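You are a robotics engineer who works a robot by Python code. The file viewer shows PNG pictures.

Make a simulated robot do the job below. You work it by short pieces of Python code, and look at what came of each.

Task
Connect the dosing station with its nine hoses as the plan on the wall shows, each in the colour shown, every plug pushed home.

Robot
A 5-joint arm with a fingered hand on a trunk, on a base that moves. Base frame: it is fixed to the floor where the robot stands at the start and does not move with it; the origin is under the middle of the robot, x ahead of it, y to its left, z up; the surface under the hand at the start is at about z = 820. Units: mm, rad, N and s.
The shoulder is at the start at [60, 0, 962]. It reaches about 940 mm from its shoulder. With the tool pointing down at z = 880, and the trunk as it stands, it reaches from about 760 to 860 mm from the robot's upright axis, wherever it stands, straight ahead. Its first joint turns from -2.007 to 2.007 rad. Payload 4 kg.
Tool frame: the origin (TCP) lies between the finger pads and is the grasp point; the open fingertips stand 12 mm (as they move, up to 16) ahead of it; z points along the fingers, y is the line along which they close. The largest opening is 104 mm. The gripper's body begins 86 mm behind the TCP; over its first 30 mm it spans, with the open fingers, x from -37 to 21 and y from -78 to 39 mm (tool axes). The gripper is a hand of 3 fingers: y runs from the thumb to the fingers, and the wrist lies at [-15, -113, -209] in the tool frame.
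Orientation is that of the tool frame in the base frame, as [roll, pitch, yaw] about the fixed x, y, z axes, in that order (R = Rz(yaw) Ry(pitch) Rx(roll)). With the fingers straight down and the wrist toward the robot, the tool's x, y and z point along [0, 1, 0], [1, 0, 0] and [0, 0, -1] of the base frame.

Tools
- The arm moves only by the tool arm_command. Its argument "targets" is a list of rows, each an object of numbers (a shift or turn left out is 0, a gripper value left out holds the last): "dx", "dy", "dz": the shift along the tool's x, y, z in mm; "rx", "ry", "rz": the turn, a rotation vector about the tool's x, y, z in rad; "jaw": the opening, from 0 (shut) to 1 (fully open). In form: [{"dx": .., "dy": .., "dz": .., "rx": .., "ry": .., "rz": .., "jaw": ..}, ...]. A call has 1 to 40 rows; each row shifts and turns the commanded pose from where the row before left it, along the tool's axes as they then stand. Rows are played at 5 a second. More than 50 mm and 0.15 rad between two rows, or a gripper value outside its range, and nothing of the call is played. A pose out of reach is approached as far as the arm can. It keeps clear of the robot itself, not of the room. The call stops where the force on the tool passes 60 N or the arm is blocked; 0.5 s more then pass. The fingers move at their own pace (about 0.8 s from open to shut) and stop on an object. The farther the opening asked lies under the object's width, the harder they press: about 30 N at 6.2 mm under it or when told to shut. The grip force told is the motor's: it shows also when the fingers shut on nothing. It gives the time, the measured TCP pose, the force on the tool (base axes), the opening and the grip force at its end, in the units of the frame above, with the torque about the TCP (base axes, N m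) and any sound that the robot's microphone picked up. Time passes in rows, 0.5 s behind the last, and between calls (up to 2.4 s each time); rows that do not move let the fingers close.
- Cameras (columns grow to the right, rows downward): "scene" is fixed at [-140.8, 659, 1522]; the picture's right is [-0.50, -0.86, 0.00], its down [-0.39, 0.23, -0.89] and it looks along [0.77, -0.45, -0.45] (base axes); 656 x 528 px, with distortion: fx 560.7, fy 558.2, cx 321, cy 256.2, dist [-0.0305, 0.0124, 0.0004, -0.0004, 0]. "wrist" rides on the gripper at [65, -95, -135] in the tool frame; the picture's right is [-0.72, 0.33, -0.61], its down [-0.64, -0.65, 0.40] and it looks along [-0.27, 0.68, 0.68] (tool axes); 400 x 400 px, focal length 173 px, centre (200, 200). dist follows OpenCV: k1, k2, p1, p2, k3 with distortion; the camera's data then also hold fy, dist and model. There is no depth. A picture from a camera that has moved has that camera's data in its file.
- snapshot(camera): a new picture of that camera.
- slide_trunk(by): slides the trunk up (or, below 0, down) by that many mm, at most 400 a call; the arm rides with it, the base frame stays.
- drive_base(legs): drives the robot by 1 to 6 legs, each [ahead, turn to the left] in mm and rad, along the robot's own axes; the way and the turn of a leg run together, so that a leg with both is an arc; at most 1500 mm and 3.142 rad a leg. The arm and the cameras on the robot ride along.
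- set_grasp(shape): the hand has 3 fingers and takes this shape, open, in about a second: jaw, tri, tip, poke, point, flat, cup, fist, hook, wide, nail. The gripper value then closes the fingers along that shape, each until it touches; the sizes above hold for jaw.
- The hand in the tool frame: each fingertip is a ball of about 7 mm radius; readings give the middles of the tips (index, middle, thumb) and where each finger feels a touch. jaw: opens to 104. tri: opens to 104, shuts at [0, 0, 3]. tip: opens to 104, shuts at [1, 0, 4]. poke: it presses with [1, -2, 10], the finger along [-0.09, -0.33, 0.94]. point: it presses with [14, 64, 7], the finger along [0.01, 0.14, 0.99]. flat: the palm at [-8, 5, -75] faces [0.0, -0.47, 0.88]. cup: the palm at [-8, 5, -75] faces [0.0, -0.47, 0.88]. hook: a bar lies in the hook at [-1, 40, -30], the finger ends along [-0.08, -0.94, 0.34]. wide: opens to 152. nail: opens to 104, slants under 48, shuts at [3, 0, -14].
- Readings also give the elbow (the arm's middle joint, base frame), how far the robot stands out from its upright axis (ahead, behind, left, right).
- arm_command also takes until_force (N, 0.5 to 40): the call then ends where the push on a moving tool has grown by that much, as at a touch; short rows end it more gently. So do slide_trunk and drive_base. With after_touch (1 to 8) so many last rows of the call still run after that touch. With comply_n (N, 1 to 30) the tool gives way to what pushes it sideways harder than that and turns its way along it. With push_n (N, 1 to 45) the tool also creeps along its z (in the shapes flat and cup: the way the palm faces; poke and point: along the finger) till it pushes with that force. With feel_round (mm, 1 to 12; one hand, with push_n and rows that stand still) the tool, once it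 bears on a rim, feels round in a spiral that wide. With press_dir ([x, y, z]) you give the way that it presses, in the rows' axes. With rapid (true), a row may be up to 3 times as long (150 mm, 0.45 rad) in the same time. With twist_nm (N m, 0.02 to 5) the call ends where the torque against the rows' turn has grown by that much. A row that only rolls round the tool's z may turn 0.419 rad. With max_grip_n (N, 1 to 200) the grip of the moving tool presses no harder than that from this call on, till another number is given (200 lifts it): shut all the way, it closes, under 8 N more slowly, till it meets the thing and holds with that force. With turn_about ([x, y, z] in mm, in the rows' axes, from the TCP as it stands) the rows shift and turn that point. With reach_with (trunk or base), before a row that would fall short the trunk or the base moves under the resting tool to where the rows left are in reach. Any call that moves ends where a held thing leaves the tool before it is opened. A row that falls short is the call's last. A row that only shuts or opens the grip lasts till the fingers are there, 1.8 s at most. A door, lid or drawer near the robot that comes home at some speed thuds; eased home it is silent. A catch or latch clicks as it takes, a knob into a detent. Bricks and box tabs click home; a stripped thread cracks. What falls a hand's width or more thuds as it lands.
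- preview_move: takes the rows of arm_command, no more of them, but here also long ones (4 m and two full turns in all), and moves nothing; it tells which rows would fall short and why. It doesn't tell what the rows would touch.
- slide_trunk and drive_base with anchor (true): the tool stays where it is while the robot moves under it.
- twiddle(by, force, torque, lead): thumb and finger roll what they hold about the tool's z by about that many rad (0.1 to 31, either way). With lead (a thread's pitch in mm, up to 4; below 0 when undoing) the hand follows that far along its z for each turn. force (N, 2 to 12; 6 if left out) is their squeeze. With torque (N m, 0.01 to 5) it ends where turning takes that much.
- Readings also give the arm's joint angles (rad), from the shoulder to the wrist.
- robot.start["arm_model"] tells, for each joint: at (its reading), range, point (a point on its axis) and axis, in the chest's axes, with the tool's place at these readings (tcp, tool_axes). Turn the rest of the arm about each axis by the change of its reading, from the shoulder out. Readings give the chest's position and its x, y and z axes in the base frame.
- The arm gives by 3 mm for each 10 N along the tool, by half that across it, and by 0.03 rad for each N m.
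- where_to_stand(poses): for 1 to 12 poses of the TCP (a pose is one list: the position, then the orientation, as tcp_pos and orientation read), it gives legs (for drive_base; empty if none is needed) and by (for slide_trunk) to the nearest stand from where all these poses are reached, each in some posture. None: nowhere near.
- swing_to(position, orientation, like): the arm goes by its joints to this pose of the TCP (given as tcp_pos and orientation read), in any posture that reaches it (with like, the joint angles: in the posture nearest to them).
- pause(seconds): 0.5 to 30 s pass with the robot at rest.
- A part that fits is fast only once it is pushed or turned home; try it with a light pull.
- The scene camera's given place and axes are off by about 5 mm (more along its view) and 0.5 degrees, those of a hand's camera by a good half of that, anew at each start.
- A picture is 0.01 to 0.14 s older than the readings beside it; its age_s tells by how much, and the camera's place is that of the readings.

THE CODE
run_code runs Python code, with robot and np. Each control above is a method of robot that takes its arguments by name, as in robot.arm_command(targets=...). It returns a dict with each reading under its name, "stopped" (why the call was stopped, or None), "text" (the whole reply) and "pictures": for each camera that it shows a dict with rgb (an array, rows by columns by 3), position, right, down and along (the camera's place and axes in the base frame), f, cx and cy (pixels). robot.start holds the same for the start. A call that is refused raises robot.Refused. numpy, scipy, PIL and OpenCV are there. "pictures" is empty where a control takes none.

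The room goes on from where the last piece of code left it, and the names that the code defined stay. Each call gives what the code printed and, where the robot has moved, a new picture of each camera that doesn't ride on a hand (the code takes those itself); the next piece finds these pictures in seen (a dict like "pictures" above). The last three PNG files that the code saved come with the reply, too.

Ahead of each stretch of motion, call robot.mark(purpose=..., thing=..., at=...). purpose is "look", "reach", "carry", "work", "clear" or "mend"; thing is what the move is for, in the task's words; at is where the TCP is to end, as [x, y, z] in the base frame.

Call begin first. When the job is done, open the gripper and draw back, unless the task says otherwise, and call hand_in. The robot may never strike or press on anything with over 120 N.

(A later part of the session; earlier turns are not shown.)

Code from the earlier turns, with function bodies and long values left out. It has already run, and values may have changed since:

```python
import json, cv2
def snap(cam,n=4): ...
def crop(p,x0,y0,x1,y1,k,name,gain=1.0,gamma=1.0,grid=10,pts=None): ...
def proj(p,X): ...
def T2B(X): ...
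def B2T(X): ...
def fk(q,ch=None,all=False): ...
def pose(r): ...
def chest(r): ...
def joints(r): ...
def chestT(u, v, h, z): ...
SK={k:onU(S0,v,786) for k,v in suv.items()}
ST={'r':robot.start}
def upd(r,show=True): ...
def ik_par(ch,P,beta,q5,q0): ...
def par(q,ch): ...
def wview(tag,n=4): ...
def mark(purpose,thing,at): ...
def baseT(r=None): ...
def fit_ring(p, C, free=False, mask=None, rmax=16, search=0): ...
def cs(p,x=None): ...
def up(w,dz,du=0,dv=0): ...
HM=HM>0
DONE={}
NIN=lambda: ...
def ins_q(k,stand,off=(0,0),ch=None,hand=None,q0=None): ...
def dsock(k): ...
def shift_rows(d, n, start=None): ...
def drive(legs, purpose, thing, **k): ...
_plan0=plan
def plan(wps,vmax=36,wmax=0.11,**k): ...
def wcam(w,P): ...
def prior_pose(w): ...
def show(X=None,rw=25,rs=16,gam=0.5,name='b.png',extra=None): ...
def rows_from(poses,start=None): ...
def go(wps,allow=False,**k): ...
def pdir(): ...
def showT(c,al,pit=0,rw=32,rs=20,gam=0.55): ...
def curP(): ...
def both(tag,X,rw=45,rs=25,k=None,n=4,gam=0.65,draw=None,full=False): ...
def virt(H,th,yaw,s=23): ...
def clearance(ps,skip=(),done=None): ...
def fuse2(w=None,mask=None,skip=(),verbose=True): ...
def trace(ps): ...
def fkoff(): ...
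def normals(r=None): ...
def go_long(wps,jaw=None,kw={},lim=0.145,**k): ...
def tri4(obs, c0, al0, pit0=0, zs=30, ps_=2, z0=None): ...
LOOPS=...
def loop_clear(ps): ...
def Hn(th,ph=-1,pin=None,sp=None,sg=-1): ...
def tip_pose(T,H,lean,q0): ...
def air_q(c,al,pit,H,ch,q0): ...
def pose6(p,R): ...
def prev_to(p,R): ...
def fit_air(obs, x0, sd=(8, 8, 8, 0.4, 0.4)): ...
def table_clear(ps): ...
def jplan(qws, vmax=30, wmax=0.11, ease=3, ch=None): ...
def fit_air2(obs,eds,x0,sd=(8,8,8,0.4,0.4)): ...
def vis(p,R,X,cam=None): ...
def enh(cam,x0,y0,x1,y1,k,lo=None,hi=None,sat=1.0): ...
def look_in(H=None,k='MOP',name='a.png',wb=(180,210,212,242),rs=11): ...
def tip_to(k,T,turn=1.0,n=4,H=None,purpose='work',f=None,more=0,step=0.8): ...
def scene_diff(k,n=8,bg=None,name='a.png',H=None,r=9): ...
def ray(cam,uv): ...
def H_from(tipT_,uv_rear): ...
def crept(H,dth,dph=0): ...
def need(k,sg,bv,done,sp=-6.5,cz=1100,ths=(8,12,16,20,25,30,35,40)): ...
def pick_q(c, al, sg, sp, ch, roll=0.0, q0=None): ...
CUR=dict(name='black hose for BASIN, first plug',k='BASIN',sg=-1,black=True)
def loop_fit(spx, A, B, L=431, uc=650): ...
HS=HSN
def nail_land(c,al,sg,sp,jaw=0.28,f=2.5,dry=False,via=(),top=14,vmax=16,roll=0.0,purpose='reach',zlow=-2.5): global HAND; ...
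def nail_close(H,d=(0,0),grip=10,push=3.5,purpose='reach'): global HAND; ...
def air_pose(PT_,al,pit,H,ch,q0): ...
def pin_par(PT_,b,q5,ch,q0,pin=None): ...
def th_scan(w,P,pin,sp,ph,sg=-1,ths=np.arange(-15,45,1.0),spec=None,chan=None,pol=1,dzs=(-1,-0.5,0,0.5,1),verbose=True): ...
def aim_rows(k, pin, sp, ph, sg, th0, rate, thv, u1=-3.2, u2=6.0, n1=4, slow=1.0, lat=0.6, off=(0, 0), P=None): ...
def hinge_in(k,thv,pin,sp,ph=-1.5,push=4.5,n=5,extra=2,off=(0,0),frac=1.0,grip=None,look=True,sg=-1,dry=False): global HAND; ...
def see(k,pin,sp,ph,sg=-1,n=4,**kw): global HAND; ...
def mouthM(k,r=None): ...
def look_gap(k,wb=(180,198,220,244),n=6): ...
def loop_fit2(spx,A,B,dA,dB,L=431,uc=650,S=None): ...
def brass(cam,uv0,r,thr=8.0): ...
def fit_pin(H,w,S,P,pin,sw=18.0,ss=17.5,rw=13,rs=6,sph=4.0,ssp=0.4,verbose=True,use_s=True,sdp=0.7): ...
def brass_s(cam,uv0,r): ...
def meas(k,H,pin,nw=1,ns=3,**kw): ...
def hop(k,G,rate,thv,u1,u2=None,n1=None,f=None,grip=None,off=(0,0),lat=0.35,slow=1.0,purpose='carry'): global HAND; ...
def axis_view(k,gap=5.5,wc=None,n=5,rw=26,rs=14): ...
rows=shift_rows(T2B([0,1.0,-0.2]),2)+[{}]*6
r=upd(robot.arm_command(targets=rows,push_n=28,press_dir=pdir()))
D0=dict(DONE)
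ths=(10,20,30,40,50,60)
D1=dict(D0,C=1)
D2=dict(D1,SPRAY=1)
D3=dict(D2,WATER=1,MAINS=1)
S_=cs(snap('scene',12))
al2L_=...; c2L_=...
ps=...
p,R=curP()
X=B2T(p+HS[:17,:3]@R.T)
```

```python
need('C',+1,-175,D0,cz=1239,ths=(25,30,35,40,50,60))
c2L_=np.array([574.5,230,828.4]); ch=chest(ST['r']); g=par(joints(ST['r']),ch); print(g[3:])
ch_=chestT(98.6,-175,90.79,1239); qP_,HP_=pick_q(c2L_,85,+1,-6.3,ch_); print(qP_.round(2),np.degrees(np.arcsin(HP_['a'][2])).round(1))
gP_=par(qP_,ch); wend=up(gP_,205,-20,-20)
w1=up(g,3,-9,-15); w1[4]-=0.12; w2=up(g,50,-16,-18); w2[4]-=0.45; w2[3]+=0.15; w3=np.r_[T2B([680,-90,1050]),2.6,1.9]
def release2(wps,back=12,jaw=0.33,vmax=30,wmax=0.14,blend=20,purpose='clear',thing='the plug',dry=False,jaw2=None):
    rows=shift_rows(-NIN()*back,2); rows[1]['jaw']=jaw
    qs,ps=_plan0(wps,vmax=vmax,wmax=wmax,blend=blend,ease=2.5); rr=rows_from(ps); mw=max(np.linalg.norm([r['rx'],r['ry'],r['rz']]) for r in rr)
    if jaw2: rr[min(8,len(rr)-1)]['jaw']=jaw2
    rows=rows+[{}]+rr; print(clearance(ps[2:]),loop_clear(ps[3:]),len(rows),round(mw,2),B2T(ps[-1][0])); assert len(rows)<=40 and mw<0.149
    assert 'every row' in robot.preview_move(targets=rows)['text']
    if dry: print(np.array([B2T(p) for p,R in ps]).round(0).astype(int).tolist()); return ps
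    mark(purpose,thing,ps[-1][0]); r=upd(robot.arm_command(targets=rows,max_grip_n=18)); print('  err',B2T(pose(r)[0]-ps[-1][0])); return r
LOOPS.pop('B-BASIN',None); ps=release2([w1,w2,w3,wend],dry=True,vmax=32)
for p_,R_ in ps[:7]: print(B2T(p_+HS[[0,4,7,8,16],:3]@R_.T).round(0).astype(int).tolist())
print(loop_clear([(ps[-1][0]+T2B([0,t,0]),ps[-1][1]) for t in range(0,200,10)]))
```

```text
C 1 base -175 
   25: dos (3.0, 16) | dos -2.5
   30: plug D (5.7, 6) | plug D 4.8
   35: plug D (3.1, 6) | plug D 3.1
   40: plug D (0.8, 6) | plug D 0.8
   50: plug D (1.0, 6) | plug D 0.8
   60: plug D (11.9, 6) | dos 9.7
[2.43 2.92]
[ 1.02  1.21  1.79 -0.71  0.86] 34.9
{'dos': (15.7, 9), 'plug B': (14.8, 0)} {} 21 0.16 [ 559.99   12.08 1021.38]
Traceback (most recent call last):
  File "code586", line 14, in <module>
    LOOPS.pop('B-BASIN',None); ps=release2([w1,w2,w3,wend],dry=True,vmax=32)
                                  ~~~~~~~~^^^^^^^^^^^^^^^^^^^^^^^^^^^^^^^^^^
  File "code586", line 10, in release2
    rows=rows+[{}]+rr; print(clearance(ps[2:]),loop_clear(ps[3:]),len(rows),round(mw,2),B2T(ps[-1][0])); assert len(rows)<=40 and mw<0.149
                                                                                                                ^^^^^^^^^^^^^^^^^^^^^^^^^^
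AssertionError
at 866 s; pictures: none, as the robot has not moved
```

```python
ps=release2([w1,w2,w3,wend],dry=True,vmax=28,wmax=0.118)
for p_,R_ in ps[:7]: print(B2T(p_+HS[[0,4,7,8,16],:3]@R_.T).round(0).astype(int).tolist())
print(loop_clear([(ps[-1][0]+T2B([0,t,0]),ps[-1][1]) for t in range(0,200,10)]))
```

```text
{'dos': (15.1, 9), 'plug B': (11.9, 0)} {} 24 0.13 [ 559.99   12.08 1021.38]
[[762, -117, 963], [757, -125, 967], [753, -129, 979], [751, -131, 993], [746, -130, 1007], [738, -126, 1018], [725, -118, 1025], [711, -109, 1033], [698, -101, 1040], [685, -92, 1046], [672, -83, 1047], [659, -72, 1045], [646, -61, 1042], [634, -51, 1039], [621, -40, 1036], [609, -29, 1033], [596, -19, 1030], [584, -8, 1027], [571, 2, 1024], [563, 9, 1022], [560, 12, 1021]]
[[749, -129, 956], [723, -152, 934], [688, -142, 948], [752, -123, 981], [682, -211, 1103]]
[[744, -138, 959], [720, -163, 938], [684, -154, 952], [747, -130, 984], [680, -216, 1110]]
[[741, -143, 973], [719, -172, 954], [682, -164, 968], [744, -134, 997], [684, -214, 1130]]
[[740, -146, 988], [719, -177, 973], [683, -171, 987], [742, -134, 1012], [693, -209, 1152]]
[[737, -146, 1003], [719, -180, 990], [682, -176, 1005], [739, -133, 1026], [698, -201, 1172]]
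[[730, -143, 1015], [715, -179, 1005], [678, -178, 1019], [731, -128, 1037], [697, -191, 1187]]
[[719, -136, 1024], [708, -174, 1015], [671, -176, 1030], [718, -120, 1044], [689, -177, 1198]]
{}
at 866 s; pictures: scene
```

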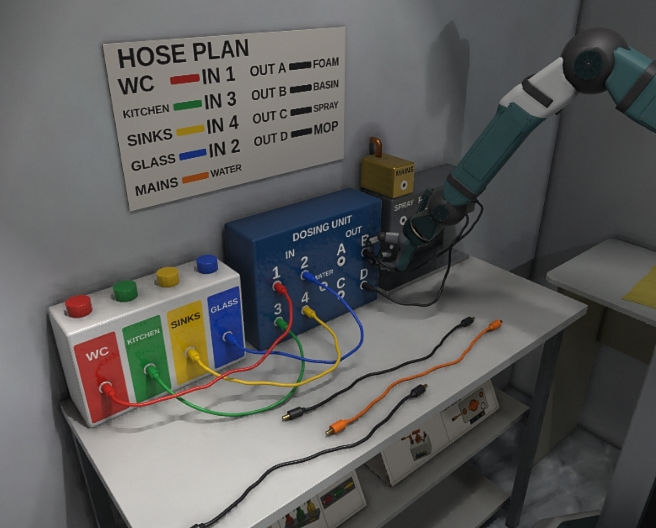

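```python
r=release2([w1,w2],vmax=16,wmax=0.11,thing='the plug in OUT B')
w=wview('clear',2); crop(w,0,0,400,400,2.5,'a.png',gamma=0.6,grid=50)
```

```text
{'dos': (14.6, 8), 'plug B': (10.3, 0)} {} 10 0.1 [ 747.72 -131.91 1012.7 ]
t 869.4 stop None tcpT [ 748.82 -134.64 1014.  ] F_T [-0.29 -0.56 -0.6 ] Tq [-0.01  0.02  0.01] w 34.3 gf 0.0 tips [[2.1, 23.9, -13.4], [-9.0, -3.5, -47.0], [1.2, -25.2, -14.8]] q [1.33 0.78 1.71 0.07 2.48] base [ 103.78 -376.1 ] 90.7 cz 1240.1 {"joints allow a turn about the tool's z of": [0.0, 0.0]}
  err [ 1.09 -2.73  1.3 ]
at 869 s; pictures: scene, a.png
```

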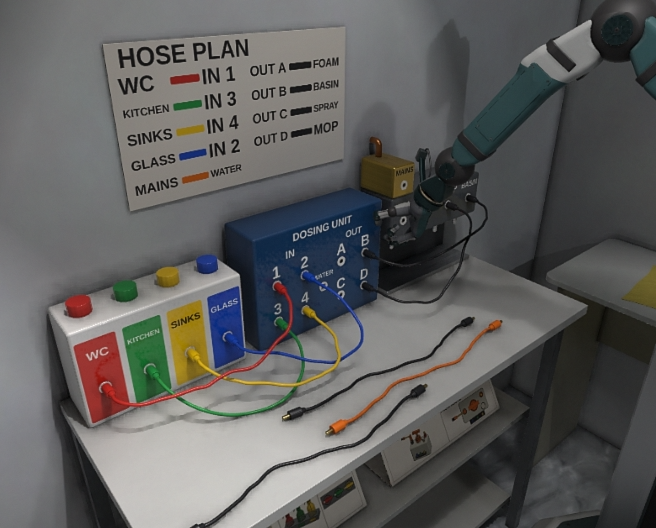

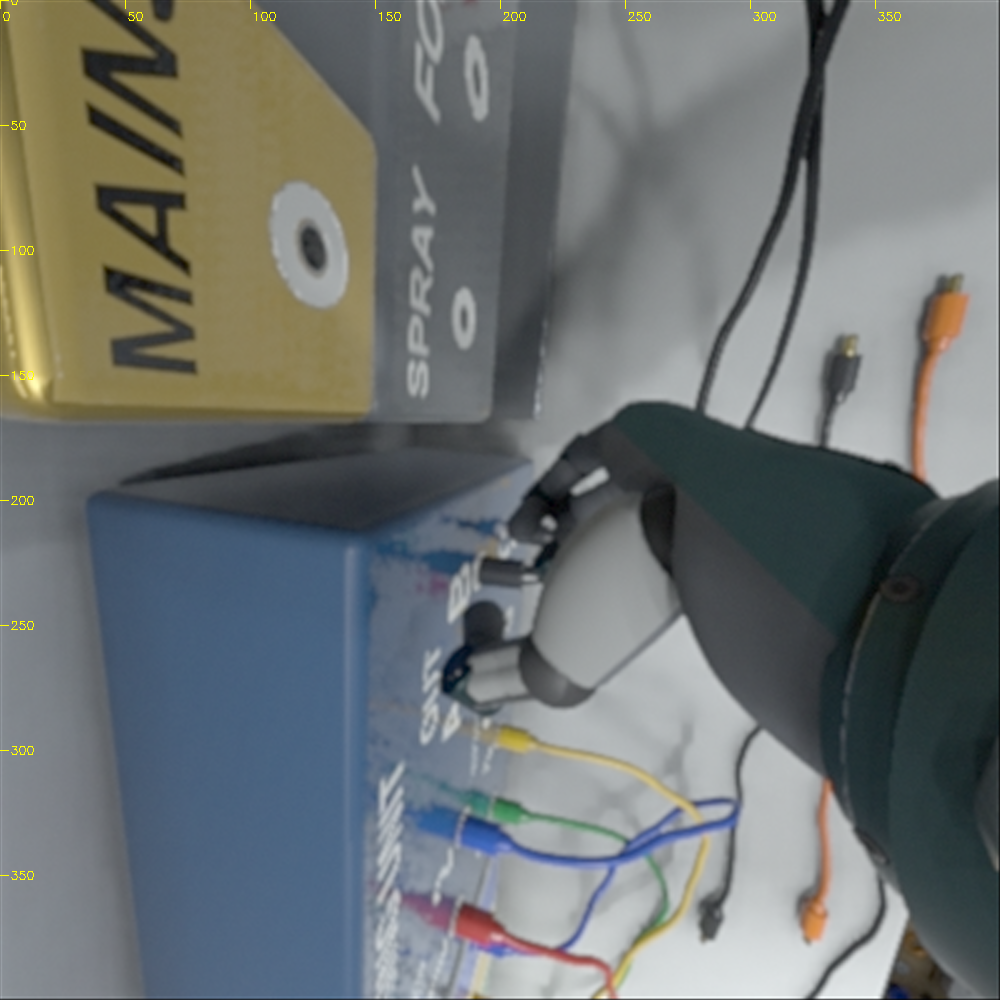

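```python
CUR.clear(); CUR.update(name='black hose for OUT C, first plug',k='C',sg=+1)
mark('reach',CUR['name'],wend[:3]); r=go_long([w3,wend],vmax=36,wmax=0.13,blend=40,ease=2,jaw=0.28)
r=drive([[198,0]],'reach',CUR['name'])
ch=chest(ST['r']); qP_,HP_=pick_q(c2L_,85,+1,-6.3,ch); gP_=par(qP_,ch); hov=up(gP_,45,-14,-3); mid=up(gP_,110,-22,-12)
qs,ps=plan([mid,hov],vmax=34,ease=2.2); print(loop_clear(ps),loop_clear(ps[-1:]))
mark('reach',CUR['name'],hov[:3]); r=go([mid,hov],vmax=34,ease=2.2)
both('hover',T2B(c2L_),n=8,full=True); fuse2(mask=HM); showT(c2L_,87,rw=28,rs=18)
```

```text
16 {'dos': (22.2, 8)}
t 873.1 stop None tcpT [ 559.03   10.1  1022.  ] F_T [-0.23 -0.17  0.9 ] Tq [0.   0.02 0.  ] w 29.1 gf 0.0 tips [[2.7, 22.0, -13.1], [-9.0, -3.5, -47.0], [2.1, -22.0, -15.0]] q [ 1.03  0.59  2.17 -0.48  0.86] base [ 103.78 -376.1 ] 90.7 cz 1240.1 {"joints allow a turn about the tool's z of": [0.0, 0.0]}
  err [-0.97 -1.98  0.62]
t 874.9 stop None tcpT [ 555.83  206.5  1023.  ] F_T [-0.94 -0.16  0.3 ] Tq [-0.03 -0.03  0.01] w 29.1 gf 0.1 tips [[2.7, 22.0, -13.1], [-9.0, -3.5, -47.0], [2.1, -22.0, -15.0]] q [ 1.03  0.59  2.17 -0.48  0.86] base [ 104.17 -178.13] 90.7 cz 1239.6 {}
planned [ 102.12 -173.43   90.78 1240.1 ] got [ 102.98 -174.71   90.75 1239.6 ]
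{'yellow': (24.3, 3, 6)} {'yellow': (24.3, 3, 0)}
7 rows max 32.8 0.005 every row is in reach
t 876.9 stop None tcpT [562.73 225.57 860.2 ] F_T [ 0.21  0.07 -0.1 ] Tq [ 0.    0.01 -0.01] w 29.1 gf 0.1 tips [[2.7, 22.0, -13.1], [-9.0, -3.5, -47.0], [2.1, -22.0, -15.0]] q [ 1.01  1.07  1.94 -0.73  0.87] base [ 104.14 -178.33] 90.7 cz 1239.2 {"joints allow a turn about the tool's z of": [0.0, 0.0]}
  err [ 0.65 -1.17  0.06] [ 3.6  1.  -5.9]
fuse ['WATER', 'GLASS', 'KITCHEN', '3', 'SINKS', '4', '1', 'WC', '2'] shift [-0.12 -0.58  0.1 ] res/sg [-0.1 -0.5  0.4 -0.3 -0.2 -0.2  0.8  0.1  0.  -0.8  0.1  0.6  1.1 -0.  -0.6  0.6 -0.7  1.1] vs reading [-0.38 -0.99  0.13] [('GLASS', [0.9, -0.3], 7.9), ('KITCHEN', [0.4, -0.3], 10.2), ('3', [1.2, -0.0], 4.4), ('SINKS', [0.6, -0.7], 12.2), ('4', [1.0, 0.5], 10.2), ('1', [1.3, -0.1], 14.3), ('WC', [-0.2, 0.2], 12.2), ('2', [0.8, 0.5], 12.7)]
at 877 s; pictures: scene, a.png, b.png
```

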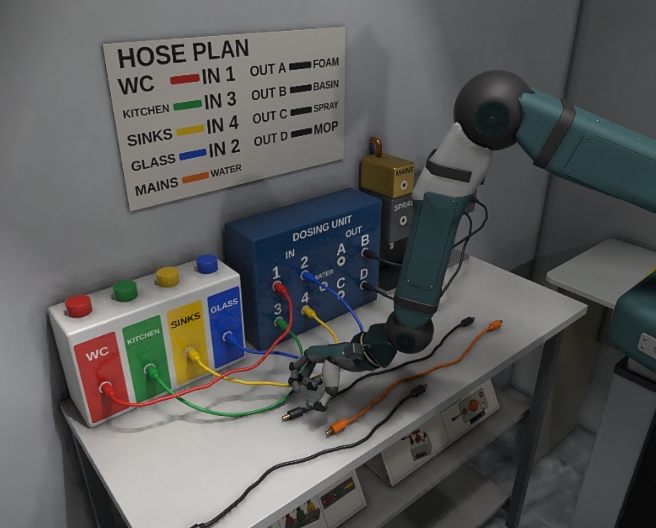

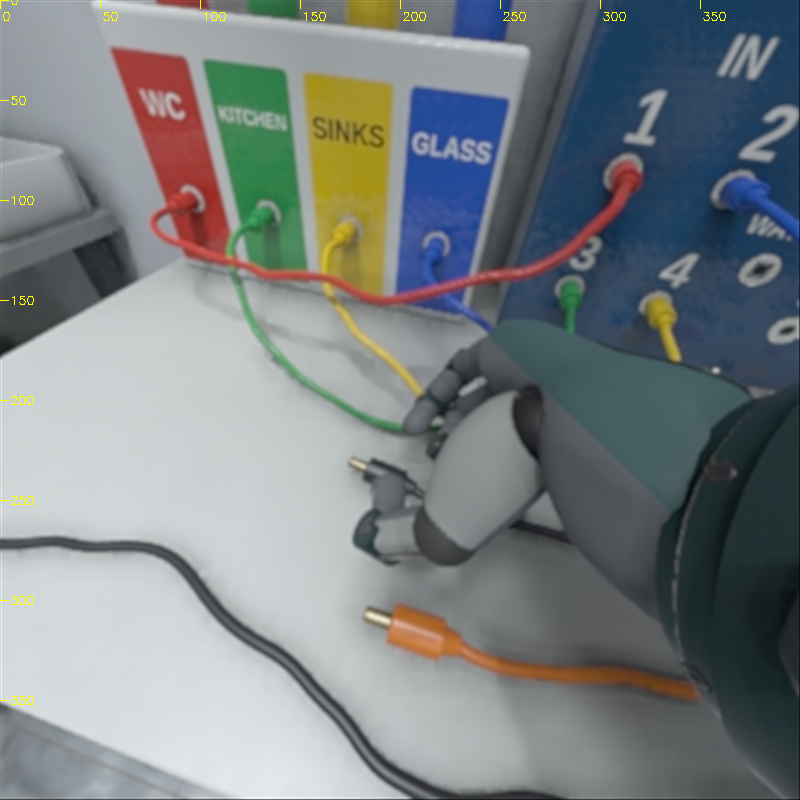

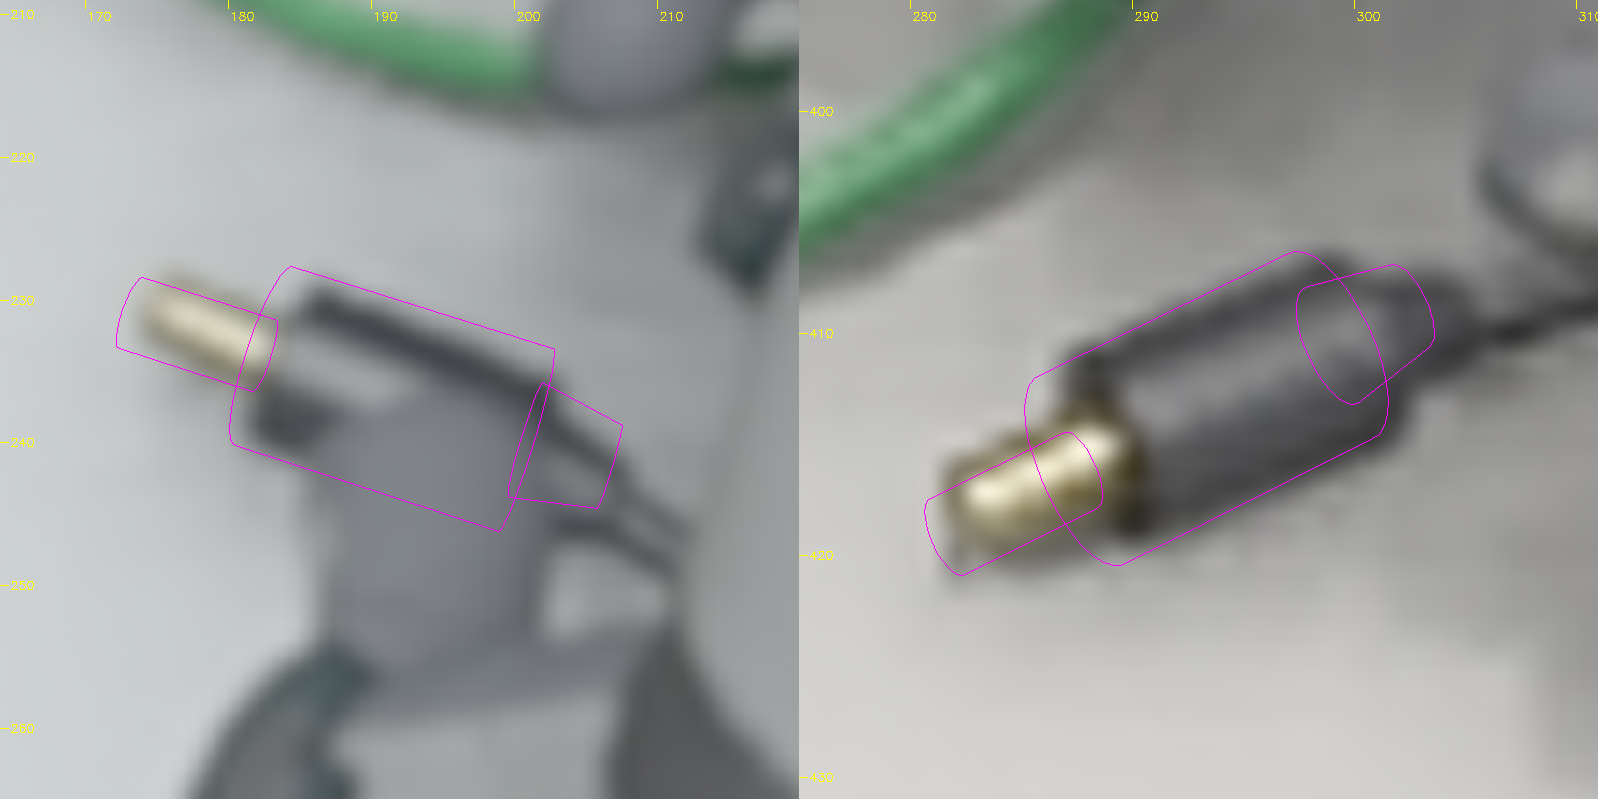

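```python
W_=wcam(ST['W'],curP()); S_=cs(ST['S'])
c_,al_,_=tri4([(W_,[(23,np.array([174.6,229.9]),0.4),(11,np.array([183.6,233.8]),0.4)]),(S_,[(23,np.array([282.7,417.9]),0.4),(-18.5,np.array([303.8,409.6]),0.5)])],c2L_,85,zs=0.4,ps_=0.03); c2L_=c_
H0_=nail_land(c2L_+[-3.5,0,0],al_,+1,-6.0,jaw=0.28,vmax=13,top=16); showT(c2L_,al_,rw=30,rs=18)
```

```text
plug [573.23 229.63 828.75] [80.8  1. ] +- [0.6 0.3 0.4] [2.  1.4] [ 1.2  0.9 -0.   0.5 -1.2  0.  -1.3  0.7  0.9  0.6]
[ 1.01  1.25  1.82 -0.87  0.99] 11 theta 42.6 {} {'yellow': (-10.6, 4, 5)} every row is in reach
t 879.8 stop stopped in row 9: the force on the tool changed by as much as was asked; the commanded pose now lies on the row's line, as far along as the tool got tcpT [571.85 232.15 818.5 ] F_T [ 0.25 -0.34  0.3 ] Tq [-0.03 -0.01 -0.01] w 29.2 gf 0.1 tips [[2.7, 22.0, -13.1], [-8.8, -3.9, -48.9], [2.1, -22.0, -15.0]] q [ 1.01  1.24  1.82 -0.86  0.98] base [ 104.14 -178.33] 90.7 cz 1239.2 {'touch': [None, [-8.0, 1.3, -24.1], None], "joints allow a turn about the tool's z of": [0.0, 0.0], 'stopped in row 9': "the force on the tool changed by as much as was asked; the commanded pose now lies on the row's line, as far along as the tool got"}
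fuse ['GLASS', 'KITCHEN', '3', 'SINKS', '4', '1', 'WC'] shift [-0.21 -0.32  0.71] res/sg [ 0.2 -0.4 -0.1  0.5  0.2  0.4  0.2 -0.5 -0.6  0.4  0.6 -0.5 -0.3 -0.3] vs reading [ 0.75 -0.28  1.  ] [('GLASS', [0.5, -1.0], 14.0), ('KITCHEN', [0.1, -0.6], 10.5), ('3', [0.6, -0.5], 6.6), ('SINKS', [0.5, -1.1], 12.2), ('4', [0.3, -0.4], 11.8), ('1', [0.8, -0.9], 16.5), ('WC', [0.0, -1.2], 11.5)]
plug in tool [ 4.25 -2.45 -8.64] want [  7.01  -1.6  -10.34] tips T [[593.24 221.75 831.08]
 [562.55 193.59 849.79]
 [549.5  226.86 831.95]]
at 880 s; pictures: scene, b.png
```

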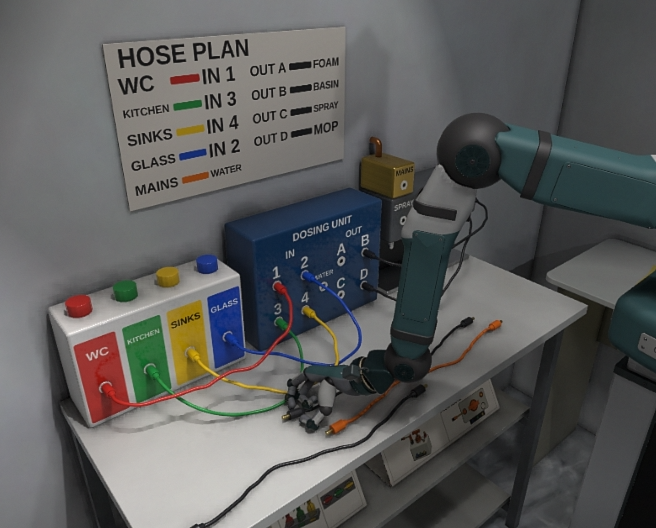

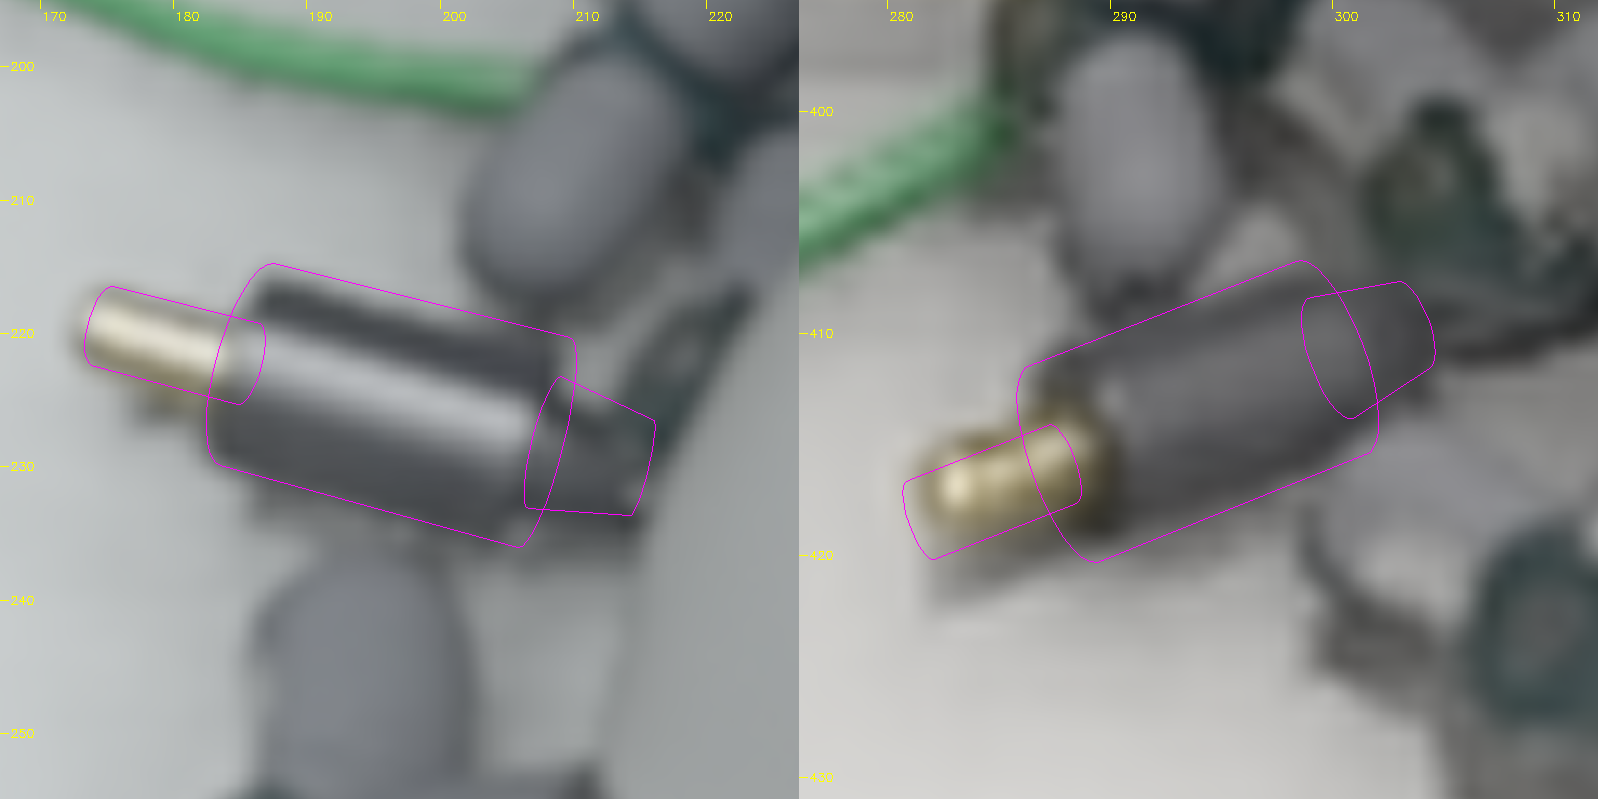

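```python
ch=chest(ST['r']); o_=fkoff(); c2L_=np.array([573.8,229.6,828.4])
q_,H0_=pick_q(c2L_-o_+[-2.5,0,0],91,+1,-5.8,ch); g=par(q_,ch); print(np.degrees(np.arcsin(H0_['a'][2])).round(1))
qs,ps=plan([up(g,2.5)],vmax=6,wmax=0.075,ease=1.5)
for z in (1.2,0.2,-0.8,-1.8): ps.append(fk(ik_par(ch,up(g,z)[:3],g[3],g[4],qs[-1])[0],ch))
rows=rows_from(ps); print(len(rows),loop_clear(ps)); HAND=H0_
mark('reach',CUR['name'],g[:3]); r=upd(robot.arm_command(targets=rows,until_force=2.8)); normals(); both('down',T2B(c2L_),n=8); p,R=fuse2(mask=HM,skip=tuple(DONE)); print('plug in tool',R.T@(T2B(c2L_)-p),'want',H0_['c'],B2T(p+np.array(r['fingertips'])@R.T)); showT(c2L_,83,rw=30,rs=18)
```

```text
27.8
10 {'yellow': (-11.9, 4, 1)}
t 882.3 stop stopped in row 10: the force on the tool changed by as much as was asked; the commanded pose now lies on the row's line, as far along as the tool got tcpT [573.94 228.69 814.5 ] F_T [-0.3  -0.66  1.  ] Tq [-0.01 -0.02  0.01] w 28.6 gf 0.0 tips [[3.3, 22.7, -14.4], [-8.8, -2.4, -47.1], [1.5, -23.5, -14.8]] q [ 1.01  1.18  1.78 -0.61  0.72] base [ 104.14 -178.33] 90.7 cz 1239.2 {'touch': [None, None, [-1.9, -24.7, -7.0]], "joints allow a turn about the tool's z of": [0.0, 0.0], 'stopped in row 10': "the force on the tool changed by as much as was asked; the commanded pose now lies on the row's line, as far along as the tool got"}
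normals [None, None, [-3.4, -1.2, 7.8]]
fuse [] shift [0. 0. 0.] res/sg [] vs reading [-0.16  0.51 -0.03] []
plug in tool [  6.9    0.01 -12.11] want [  7.73  -1.6  -11.7 ] [[596.55 225.68 828.71]
 [571.85 199.27 851.92]
 [550.38 223.22 828.26]]
at 882 s; pictures: scene, b.png
```

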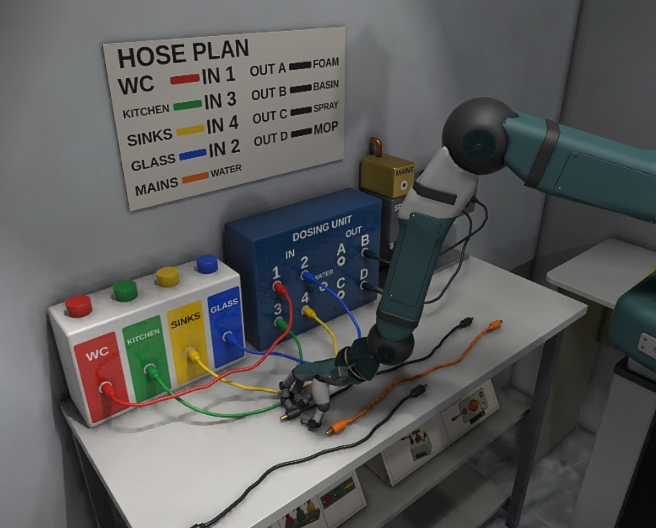

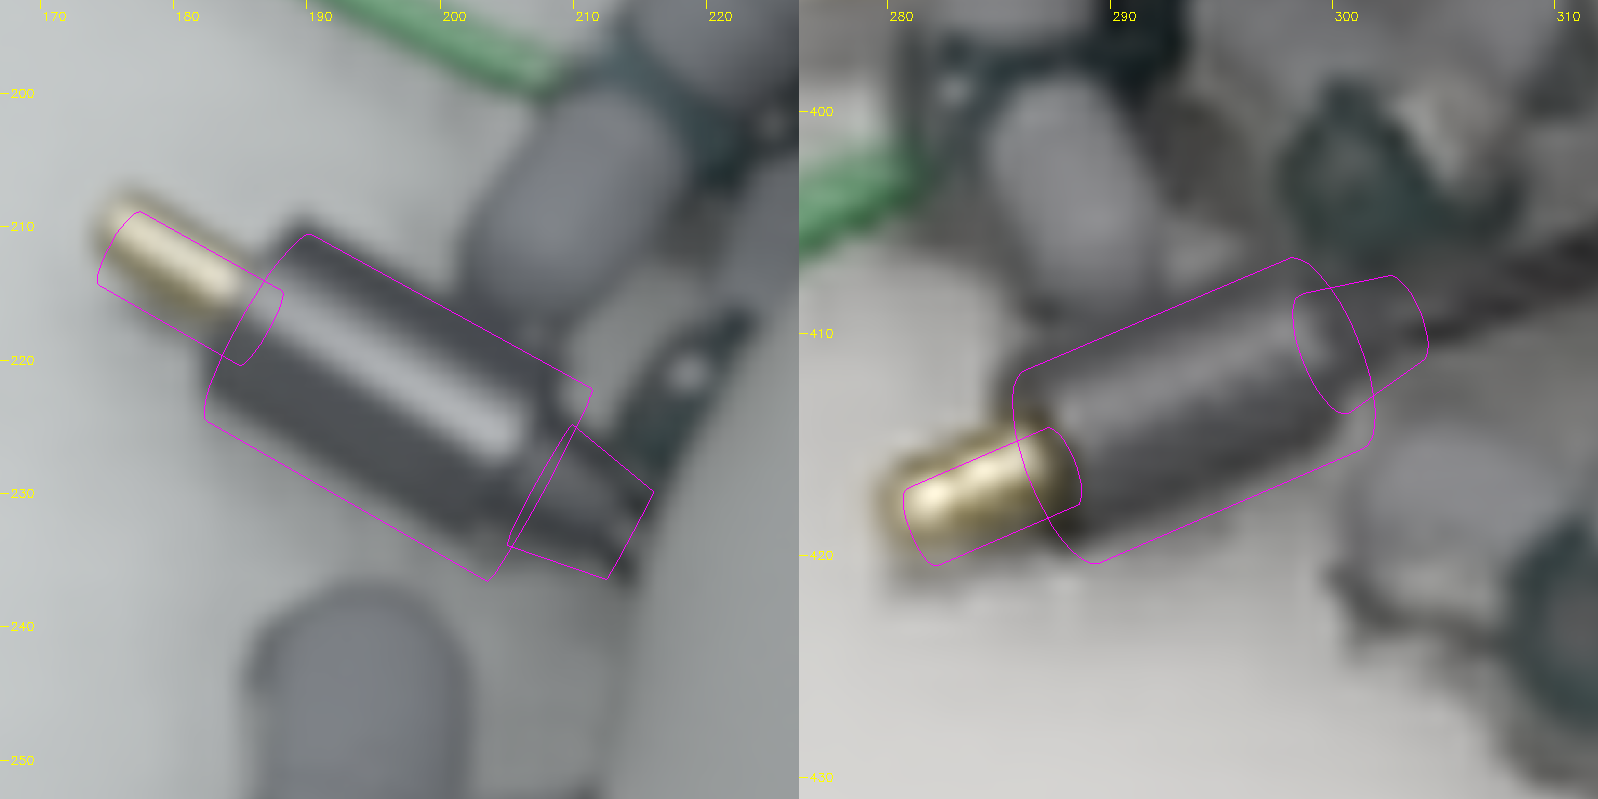

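```python
r=nail_close(H0_,d=(1.0,0),grip=10)
PINc_=np.array([2.7,-1.4,-14.3]); HAND=Hn(27.8,ph=3,pin=PINc_,sp=-6,sg=1); HAND['ph0']=3; G_=fit_pin(HAND,ST['W'],cs(ST['S']),curP(),PINc_,sw=17.5,use_s=False,ssp=2)
```

```text
t 884.6 stop None tcpT [573.61 231.77 813.3 ] F_T [0.07 1.1  5.5 ] Tq [-0.02 -0.03  0.02] w 10.0 gf 10.3 tips [[2.6, 11.6, -12.5], [-8.5, -3.2, -55.8], [3.0, -15.1, -15.2]] q [ 1.01  1.18  1.78 -0.61  0.72] base [ 104.14 -178.33] 90.7 cz 1239.2 {'mean force': [-0.88, 0.58, 4.07], 'touch': [[2.2, 8.2, -11.6], None, [3.1, -9.9, -14.0]], "joints allow a turn about the tool's z of": [0.0, 0.0]}
normals [[-0.4, -3.4, 0.9], None, [0.1, 5.2, 1.2]]
fuse ['GLASS', 'KITCHEN', '3', 'SINKS', '4', 'WC'] shift [-0.32 -0.28  0.23] res/sg [ 0.5  0.  -0.2  0.2  0.5  0.1  0.4 -1.2 -0.4  0.5 -0.7  0.3] vs reading [-0.04 -0.6   0.78] [('GLASS', [0.6, -0.3], 10.8), ('KITCHEN', [-0.1, -0.2], 10.0), ('3', [0.7, -0.2], 6.6), ('SINKS', [0.4, -0.9], 13.7), ('4', [0.5, 0.2], 11.5), ('WC', [-0.5, -0.0], 12.7)]
theta 28.5 phi 2.5 sp -6.9 pin [  2.7  -1.4 -14.3] dp [0. 0. 0.] chi 0.3 uw [178.16 215.97] 38 us None 0
at 885 s; pictures: scene, b.png
```

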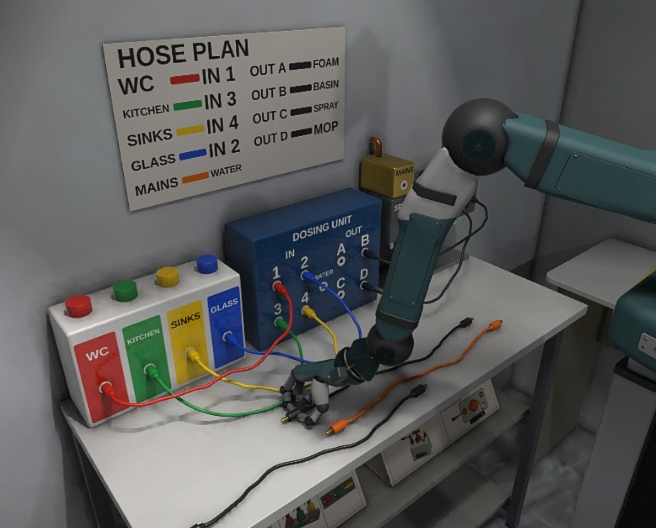

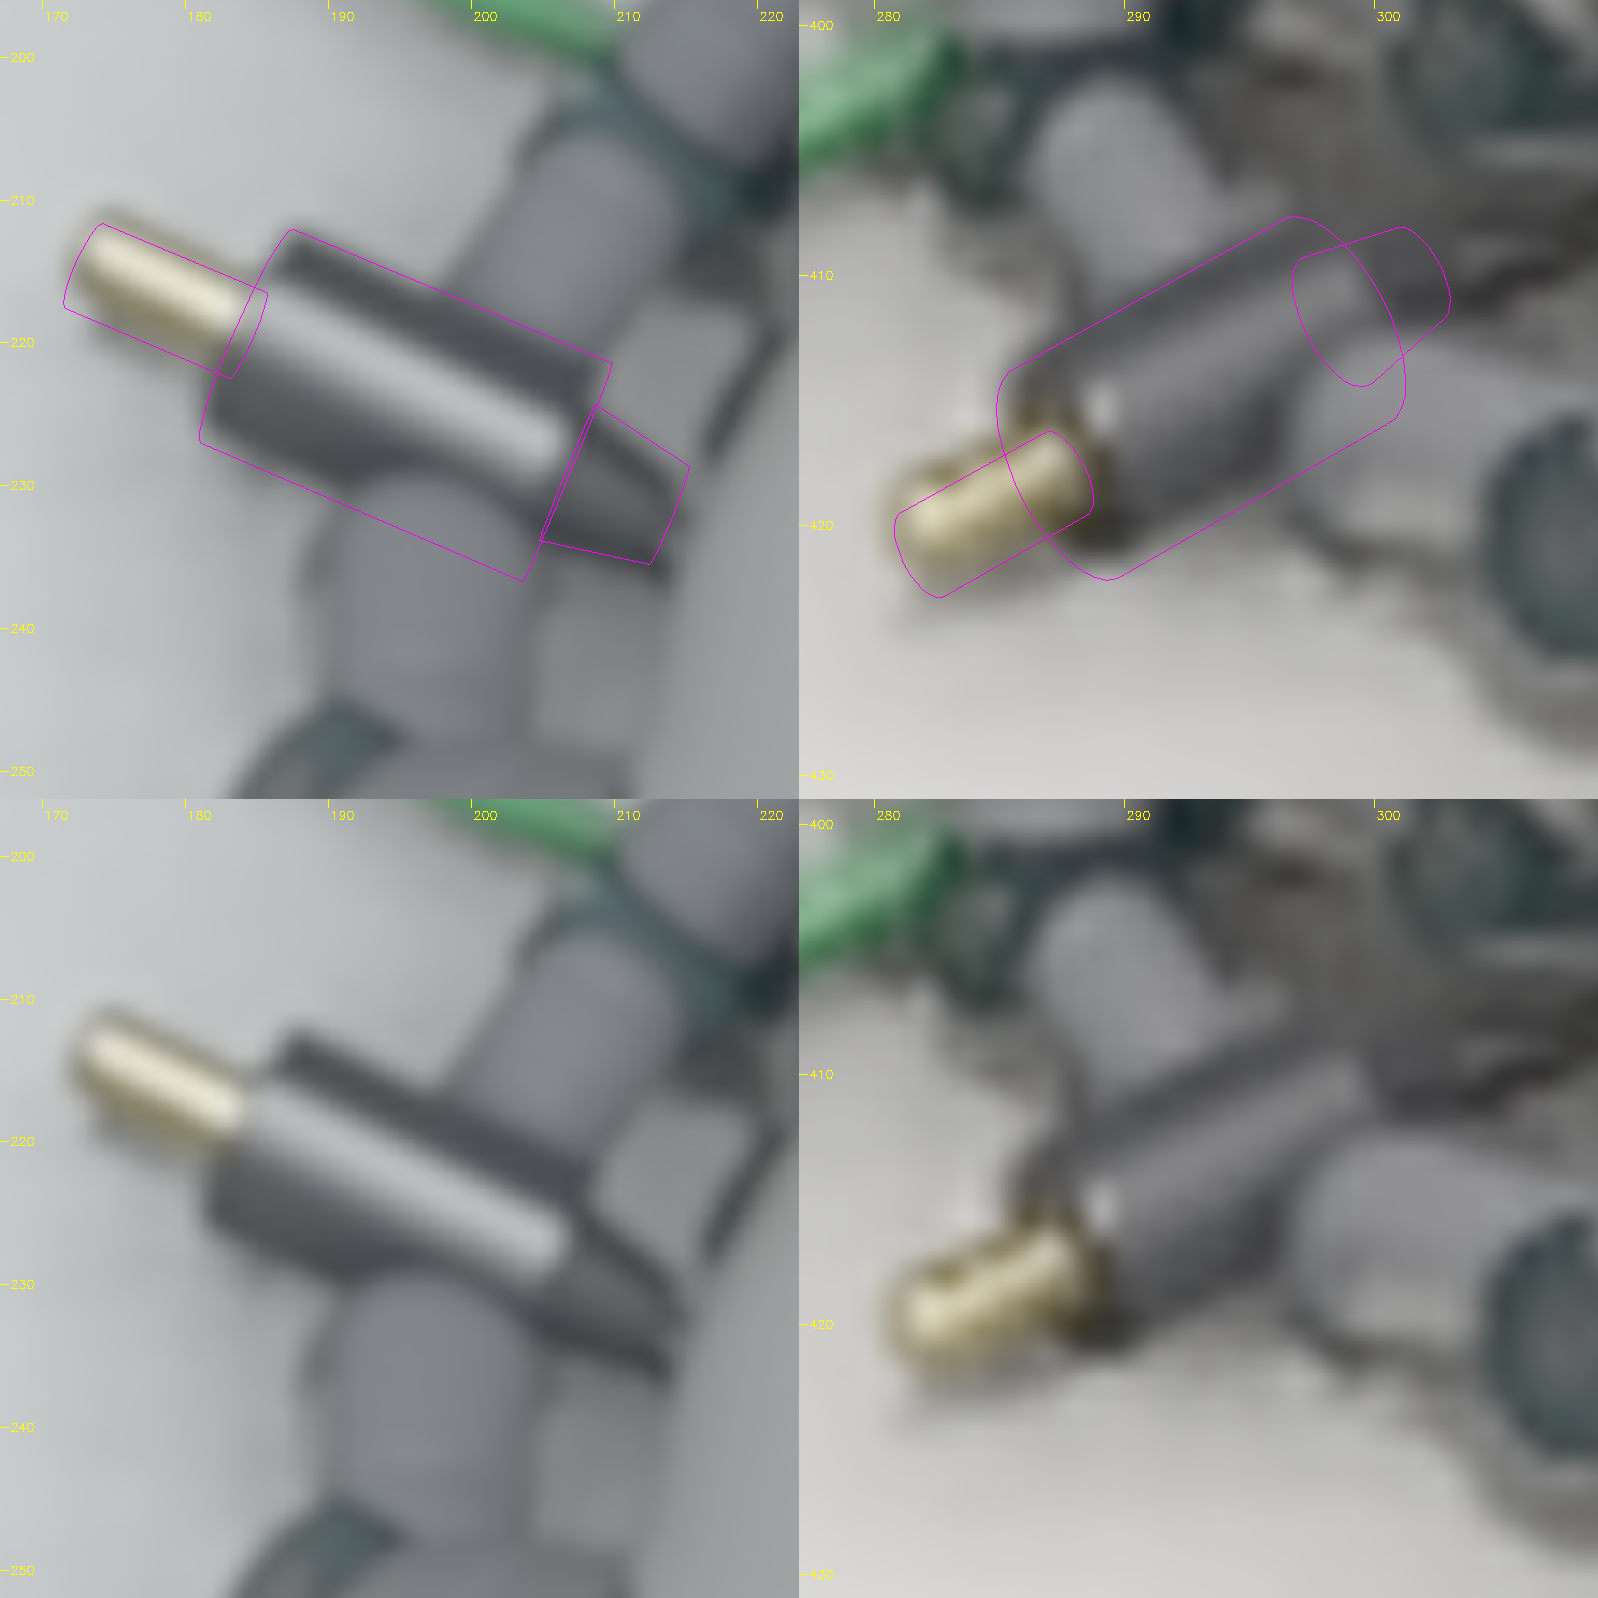

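```python
def dens(P,n=6):
    P=np.array(P,float); return np.vstack([a+(b-a)*t for a,b in zip(P[:-1],P[1:]) for t in np.arange(n)/n]+[P[-1]])
LOOPS['B-BASIN']=dens([(735,-118,966),(705,-122,962),(685,-145,957),(675,-190,955),(670,-260,962),(668,-330,975),(675,-400,992),(700,-460,1007),(735,-477,1010)],3)
HAND=Hn(28,ph=0,pin=PINc_,sp=-6.7,sg=1); HAND['ph0']=-1; q=joints(ST['r']); g=par(q,ch)
qi_=ins_q('C',16,hand=virt(HAND,34,-1)); gi_=par(qi_,ch); print(qi_.round(2),g[3:],gi_[3:],B2T(fk(qi_,ch)[1].T).round(2))
w1=up(g,16,-22,-3); w1[4]+=0.12; w2=np.r_[T2B([535,180,930]),2.2,1.35]; w3=np.r_[T2B([560,30,965]),2.2,1.6]; w4=np.r_[T2B([640,-30,915]),2.45,1.9]
qs,ps=plan([w1,w2,w3,w4,gi_],vmax=34,blend=45,ease=2.5); print(len(qs),loop_clear(ps[2:]),clearance(ps),table_clear(ps[2:])); trace(ps)
for th_ in (28,34,42,50):
    ps=[fk(ins_q('C',s,hand=Hn(th_,ph=-1,sp=-6.7,sg=1)),ch) for s in (16,0,-14)]; print(th_,clearance(ps),loop_clear(ps),vis(*ps[1],T2B(SK['C'])-NIN()*8))
```

```text
[ 1.49  1.06  1.65 -0.02  2.08] [2.35 0.72] [2.69 2.08] [[ 0.83 -0.41  0.38]
 [-0.02 -0.7  -0.71]
 [ 0.56  0.58 -0.59]]
19 {'yellow': (17.5, 4, 0), 'D-MOP': (19.6, 6, 16)} {'plug D': (8.7, 6)} (31.6, 0, 0)
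[[570, 231, 817, 90, 1], [559, 228, 827, 88, 3], [551, 220, 846, 83, 7], [546, 211, 865, 78, 12], [543, 202, 885, 73, 16], [540, 190, 905, 68, 20], [539, 172, 924, 61, 24], [541, 143, 939, 54, 27], [546, 111, 946, 48, 28], [552, 80, 953, 41, 29], [560, 49, 958, 34, 29], [576, 21, 954, 26, 28], [597, 2, 942, 18, 25], [619, -13, 928, 11, 21], [643, -25, 914, 6, 17], [671, -32, 898, 1, 13], [699, -34, 882, -2, 8], [718, -36, 872, -4, 5], [725, -36, 868, -5, 4]]
28 {'dos': (3.6, 16), 'plug D': (4.5, 4), 'plug B': (12.7, 13)} {'D-MOP': (8.4, 6, 2), 'B-BASIN': (16.0, 12, 2)} (-3.5, 9)
34 {'dos': (9.6, 8), 'plug D': (3.5, 6), 'plug B': (18.4, 13)} {'D-MOP': (8.3, 6, 2), 'B-BASIN': (20.9, 13, 2)} (-2.7, 9)
42 {'dos': (9.7, 8), 'plug D': (0.3, 6)} {'D-MOP': (10.3, 6, 2), 'B-BASIN': (29.4, 13, 2)} (-0.9, 9)
50 {'dos': (9.8, 8), 'plug D': (1.2, 6)} {'D-MOP': (11.1, 6, 2)} (1.6, 9)
at 885 s; pictures: none, as the robot has not moved
```

```python
RINGOFF={}
def meas(k,H,pin,nw=2,ns=3,ring=True,**kw):
    w=wview('m '+k,nw); s=snap('scene',ns); ST['S']=s; ST['W']=w; w['scene']=s
    p,R=prior_pose(w); e=None
    if ring:
        cam=wcam(w,(p,R)); X=T2B(SK[k]); uv0=proj(cam,X)[0]; m=HM.copy()
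        # mask the plug itself
        pts=proj(cam,p+(H['c']+np.arange(-10,25,1.5)[:,None]*H['a'])@R.T); mm=np.zeros((400,400),np.uint8)
        for i,uv in enumerate(pts): cv2.circle(mm,tuple(int(v) for v in uv.round()),11 if i<15 else 6,1,-1)
        try:
            Xf,uv,rms,_=fit_ring(cam,SK[k],mask=m&(mm==0)); e=uv-uv0
            if 1e-3<np.linalg.norm(e)<3.0:
                d=np.linalg.norm(X-cam['position'])/173*(((X-cam['position'])@cam['along'])/np.linalg.norm(X-cam['position'])); RINGOFF[k]=-(e[0]*cam['right']+e[1]*cam['down'])*d*0.9
        except Exception as ex: print('ring',ex)
    p=p+RINGOFF.get(k,0); G=fit_pin(H,w,cs(s),(p,R),pin,**kw)
    p=p+T2B(G['dp'])*0.5; w['P']=(p,R); G['t']=ST['r']['t']; a=B2T(R@G['a']); G['tip']=B2T(p+R@(G['c']+23*G['a']))-SK[k]; print('   t',G['t'],'ring',e,'tip',G['tip'].round(1),'dir',np.degrees([np.arctan2(a[1],a[0]),np.arcsin(a[2])]).round(1)); return G
mark('carry',CUR['name']+' to OUT C',gi_[:3]); r=go_long([w1,w2,w3,w4,gi_],vmax=34,wmax=0.11,blend=45,ease=2.5,kw=dict(max_grip_n=17)); normals()
Ga_=meas('C',HAND,PINc_,rw=15); HAND=Ga_
if Ga_['uw'] is not None and Ga_['chi']<20 and 26<Ga_['th']<60:
    hop('C',Ga_,0.0,max(30,Ga_['th']),-8,n1=4)
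    Gb_=meas('C',HAND,PINc_); HAND=Gb_; rate_=(Gb_['th']-Ga_['th'])/(Gb_['t']-Ga_['t']); print('rate',rate_)
p,R=curP(); show(p+R@(HAND['c']+12*HAND['a']),rw=28,rs=16,gam=0.6,extra=dsock('C'))
```

```text
19 {'plug D': (8.7, 6)}
t 888.8 stop None tcpT [725.98 -33.76 865.8 ] F_T [-0.2   0.03 -0.4 ] Tq [-0.02 -0.01  0.02] w 9.4 gf 7.1 tips [[2.7, 11.7, -12.5], [-8.6, -1.7, -59.6], [2.3, -13.3, -14.4]] q [ 1.49  1.06  1.64 -0.01  2.08] base [ 104.14 -178.33] 90.7 cz 1239.2 {'touch': [[3.1, 7.3, -12.6], None, [2.4, -9.3, -15.2]], "joints allow a turn about the tool's z of": [0.0, 0.0]}
  err [ 1.07  2.64 -2.13]
normals [[0.4, -4.4, -0.1], None, [0.1, 4.0, -0.8]]
theta 26.6 phi -0.4 sp -6.6 pin [  2.7  -1.4 -14.4] dp [0. 0. 0.] chi 0.3 uw [178.68 216.69] 34 us None 0
   t 888.8 ring [-0.25  0.94] tip [-18.6   1.3  -1.8] dir [-5.8  4.6]
  hop 890.3 4 rows F [ 0.4 -0.3  0.4] w 9.4 7.3 q5 2.011 
theta -0.4 phi -17.1 sp -6.6 pin [  2.7  -1.7 -14.6] dp [-1.2 -1.6  0.3] chi 39.4 uw [177.99 216.27] 28 us [348.7  293.25] 3
   t 890.3 ring [-1.    1.07] tip [-13.3  -4.6  15.8] dir [-9.  33.7]
rate -18.00002189429929
at 890 s; pictures: scene, b.png
```

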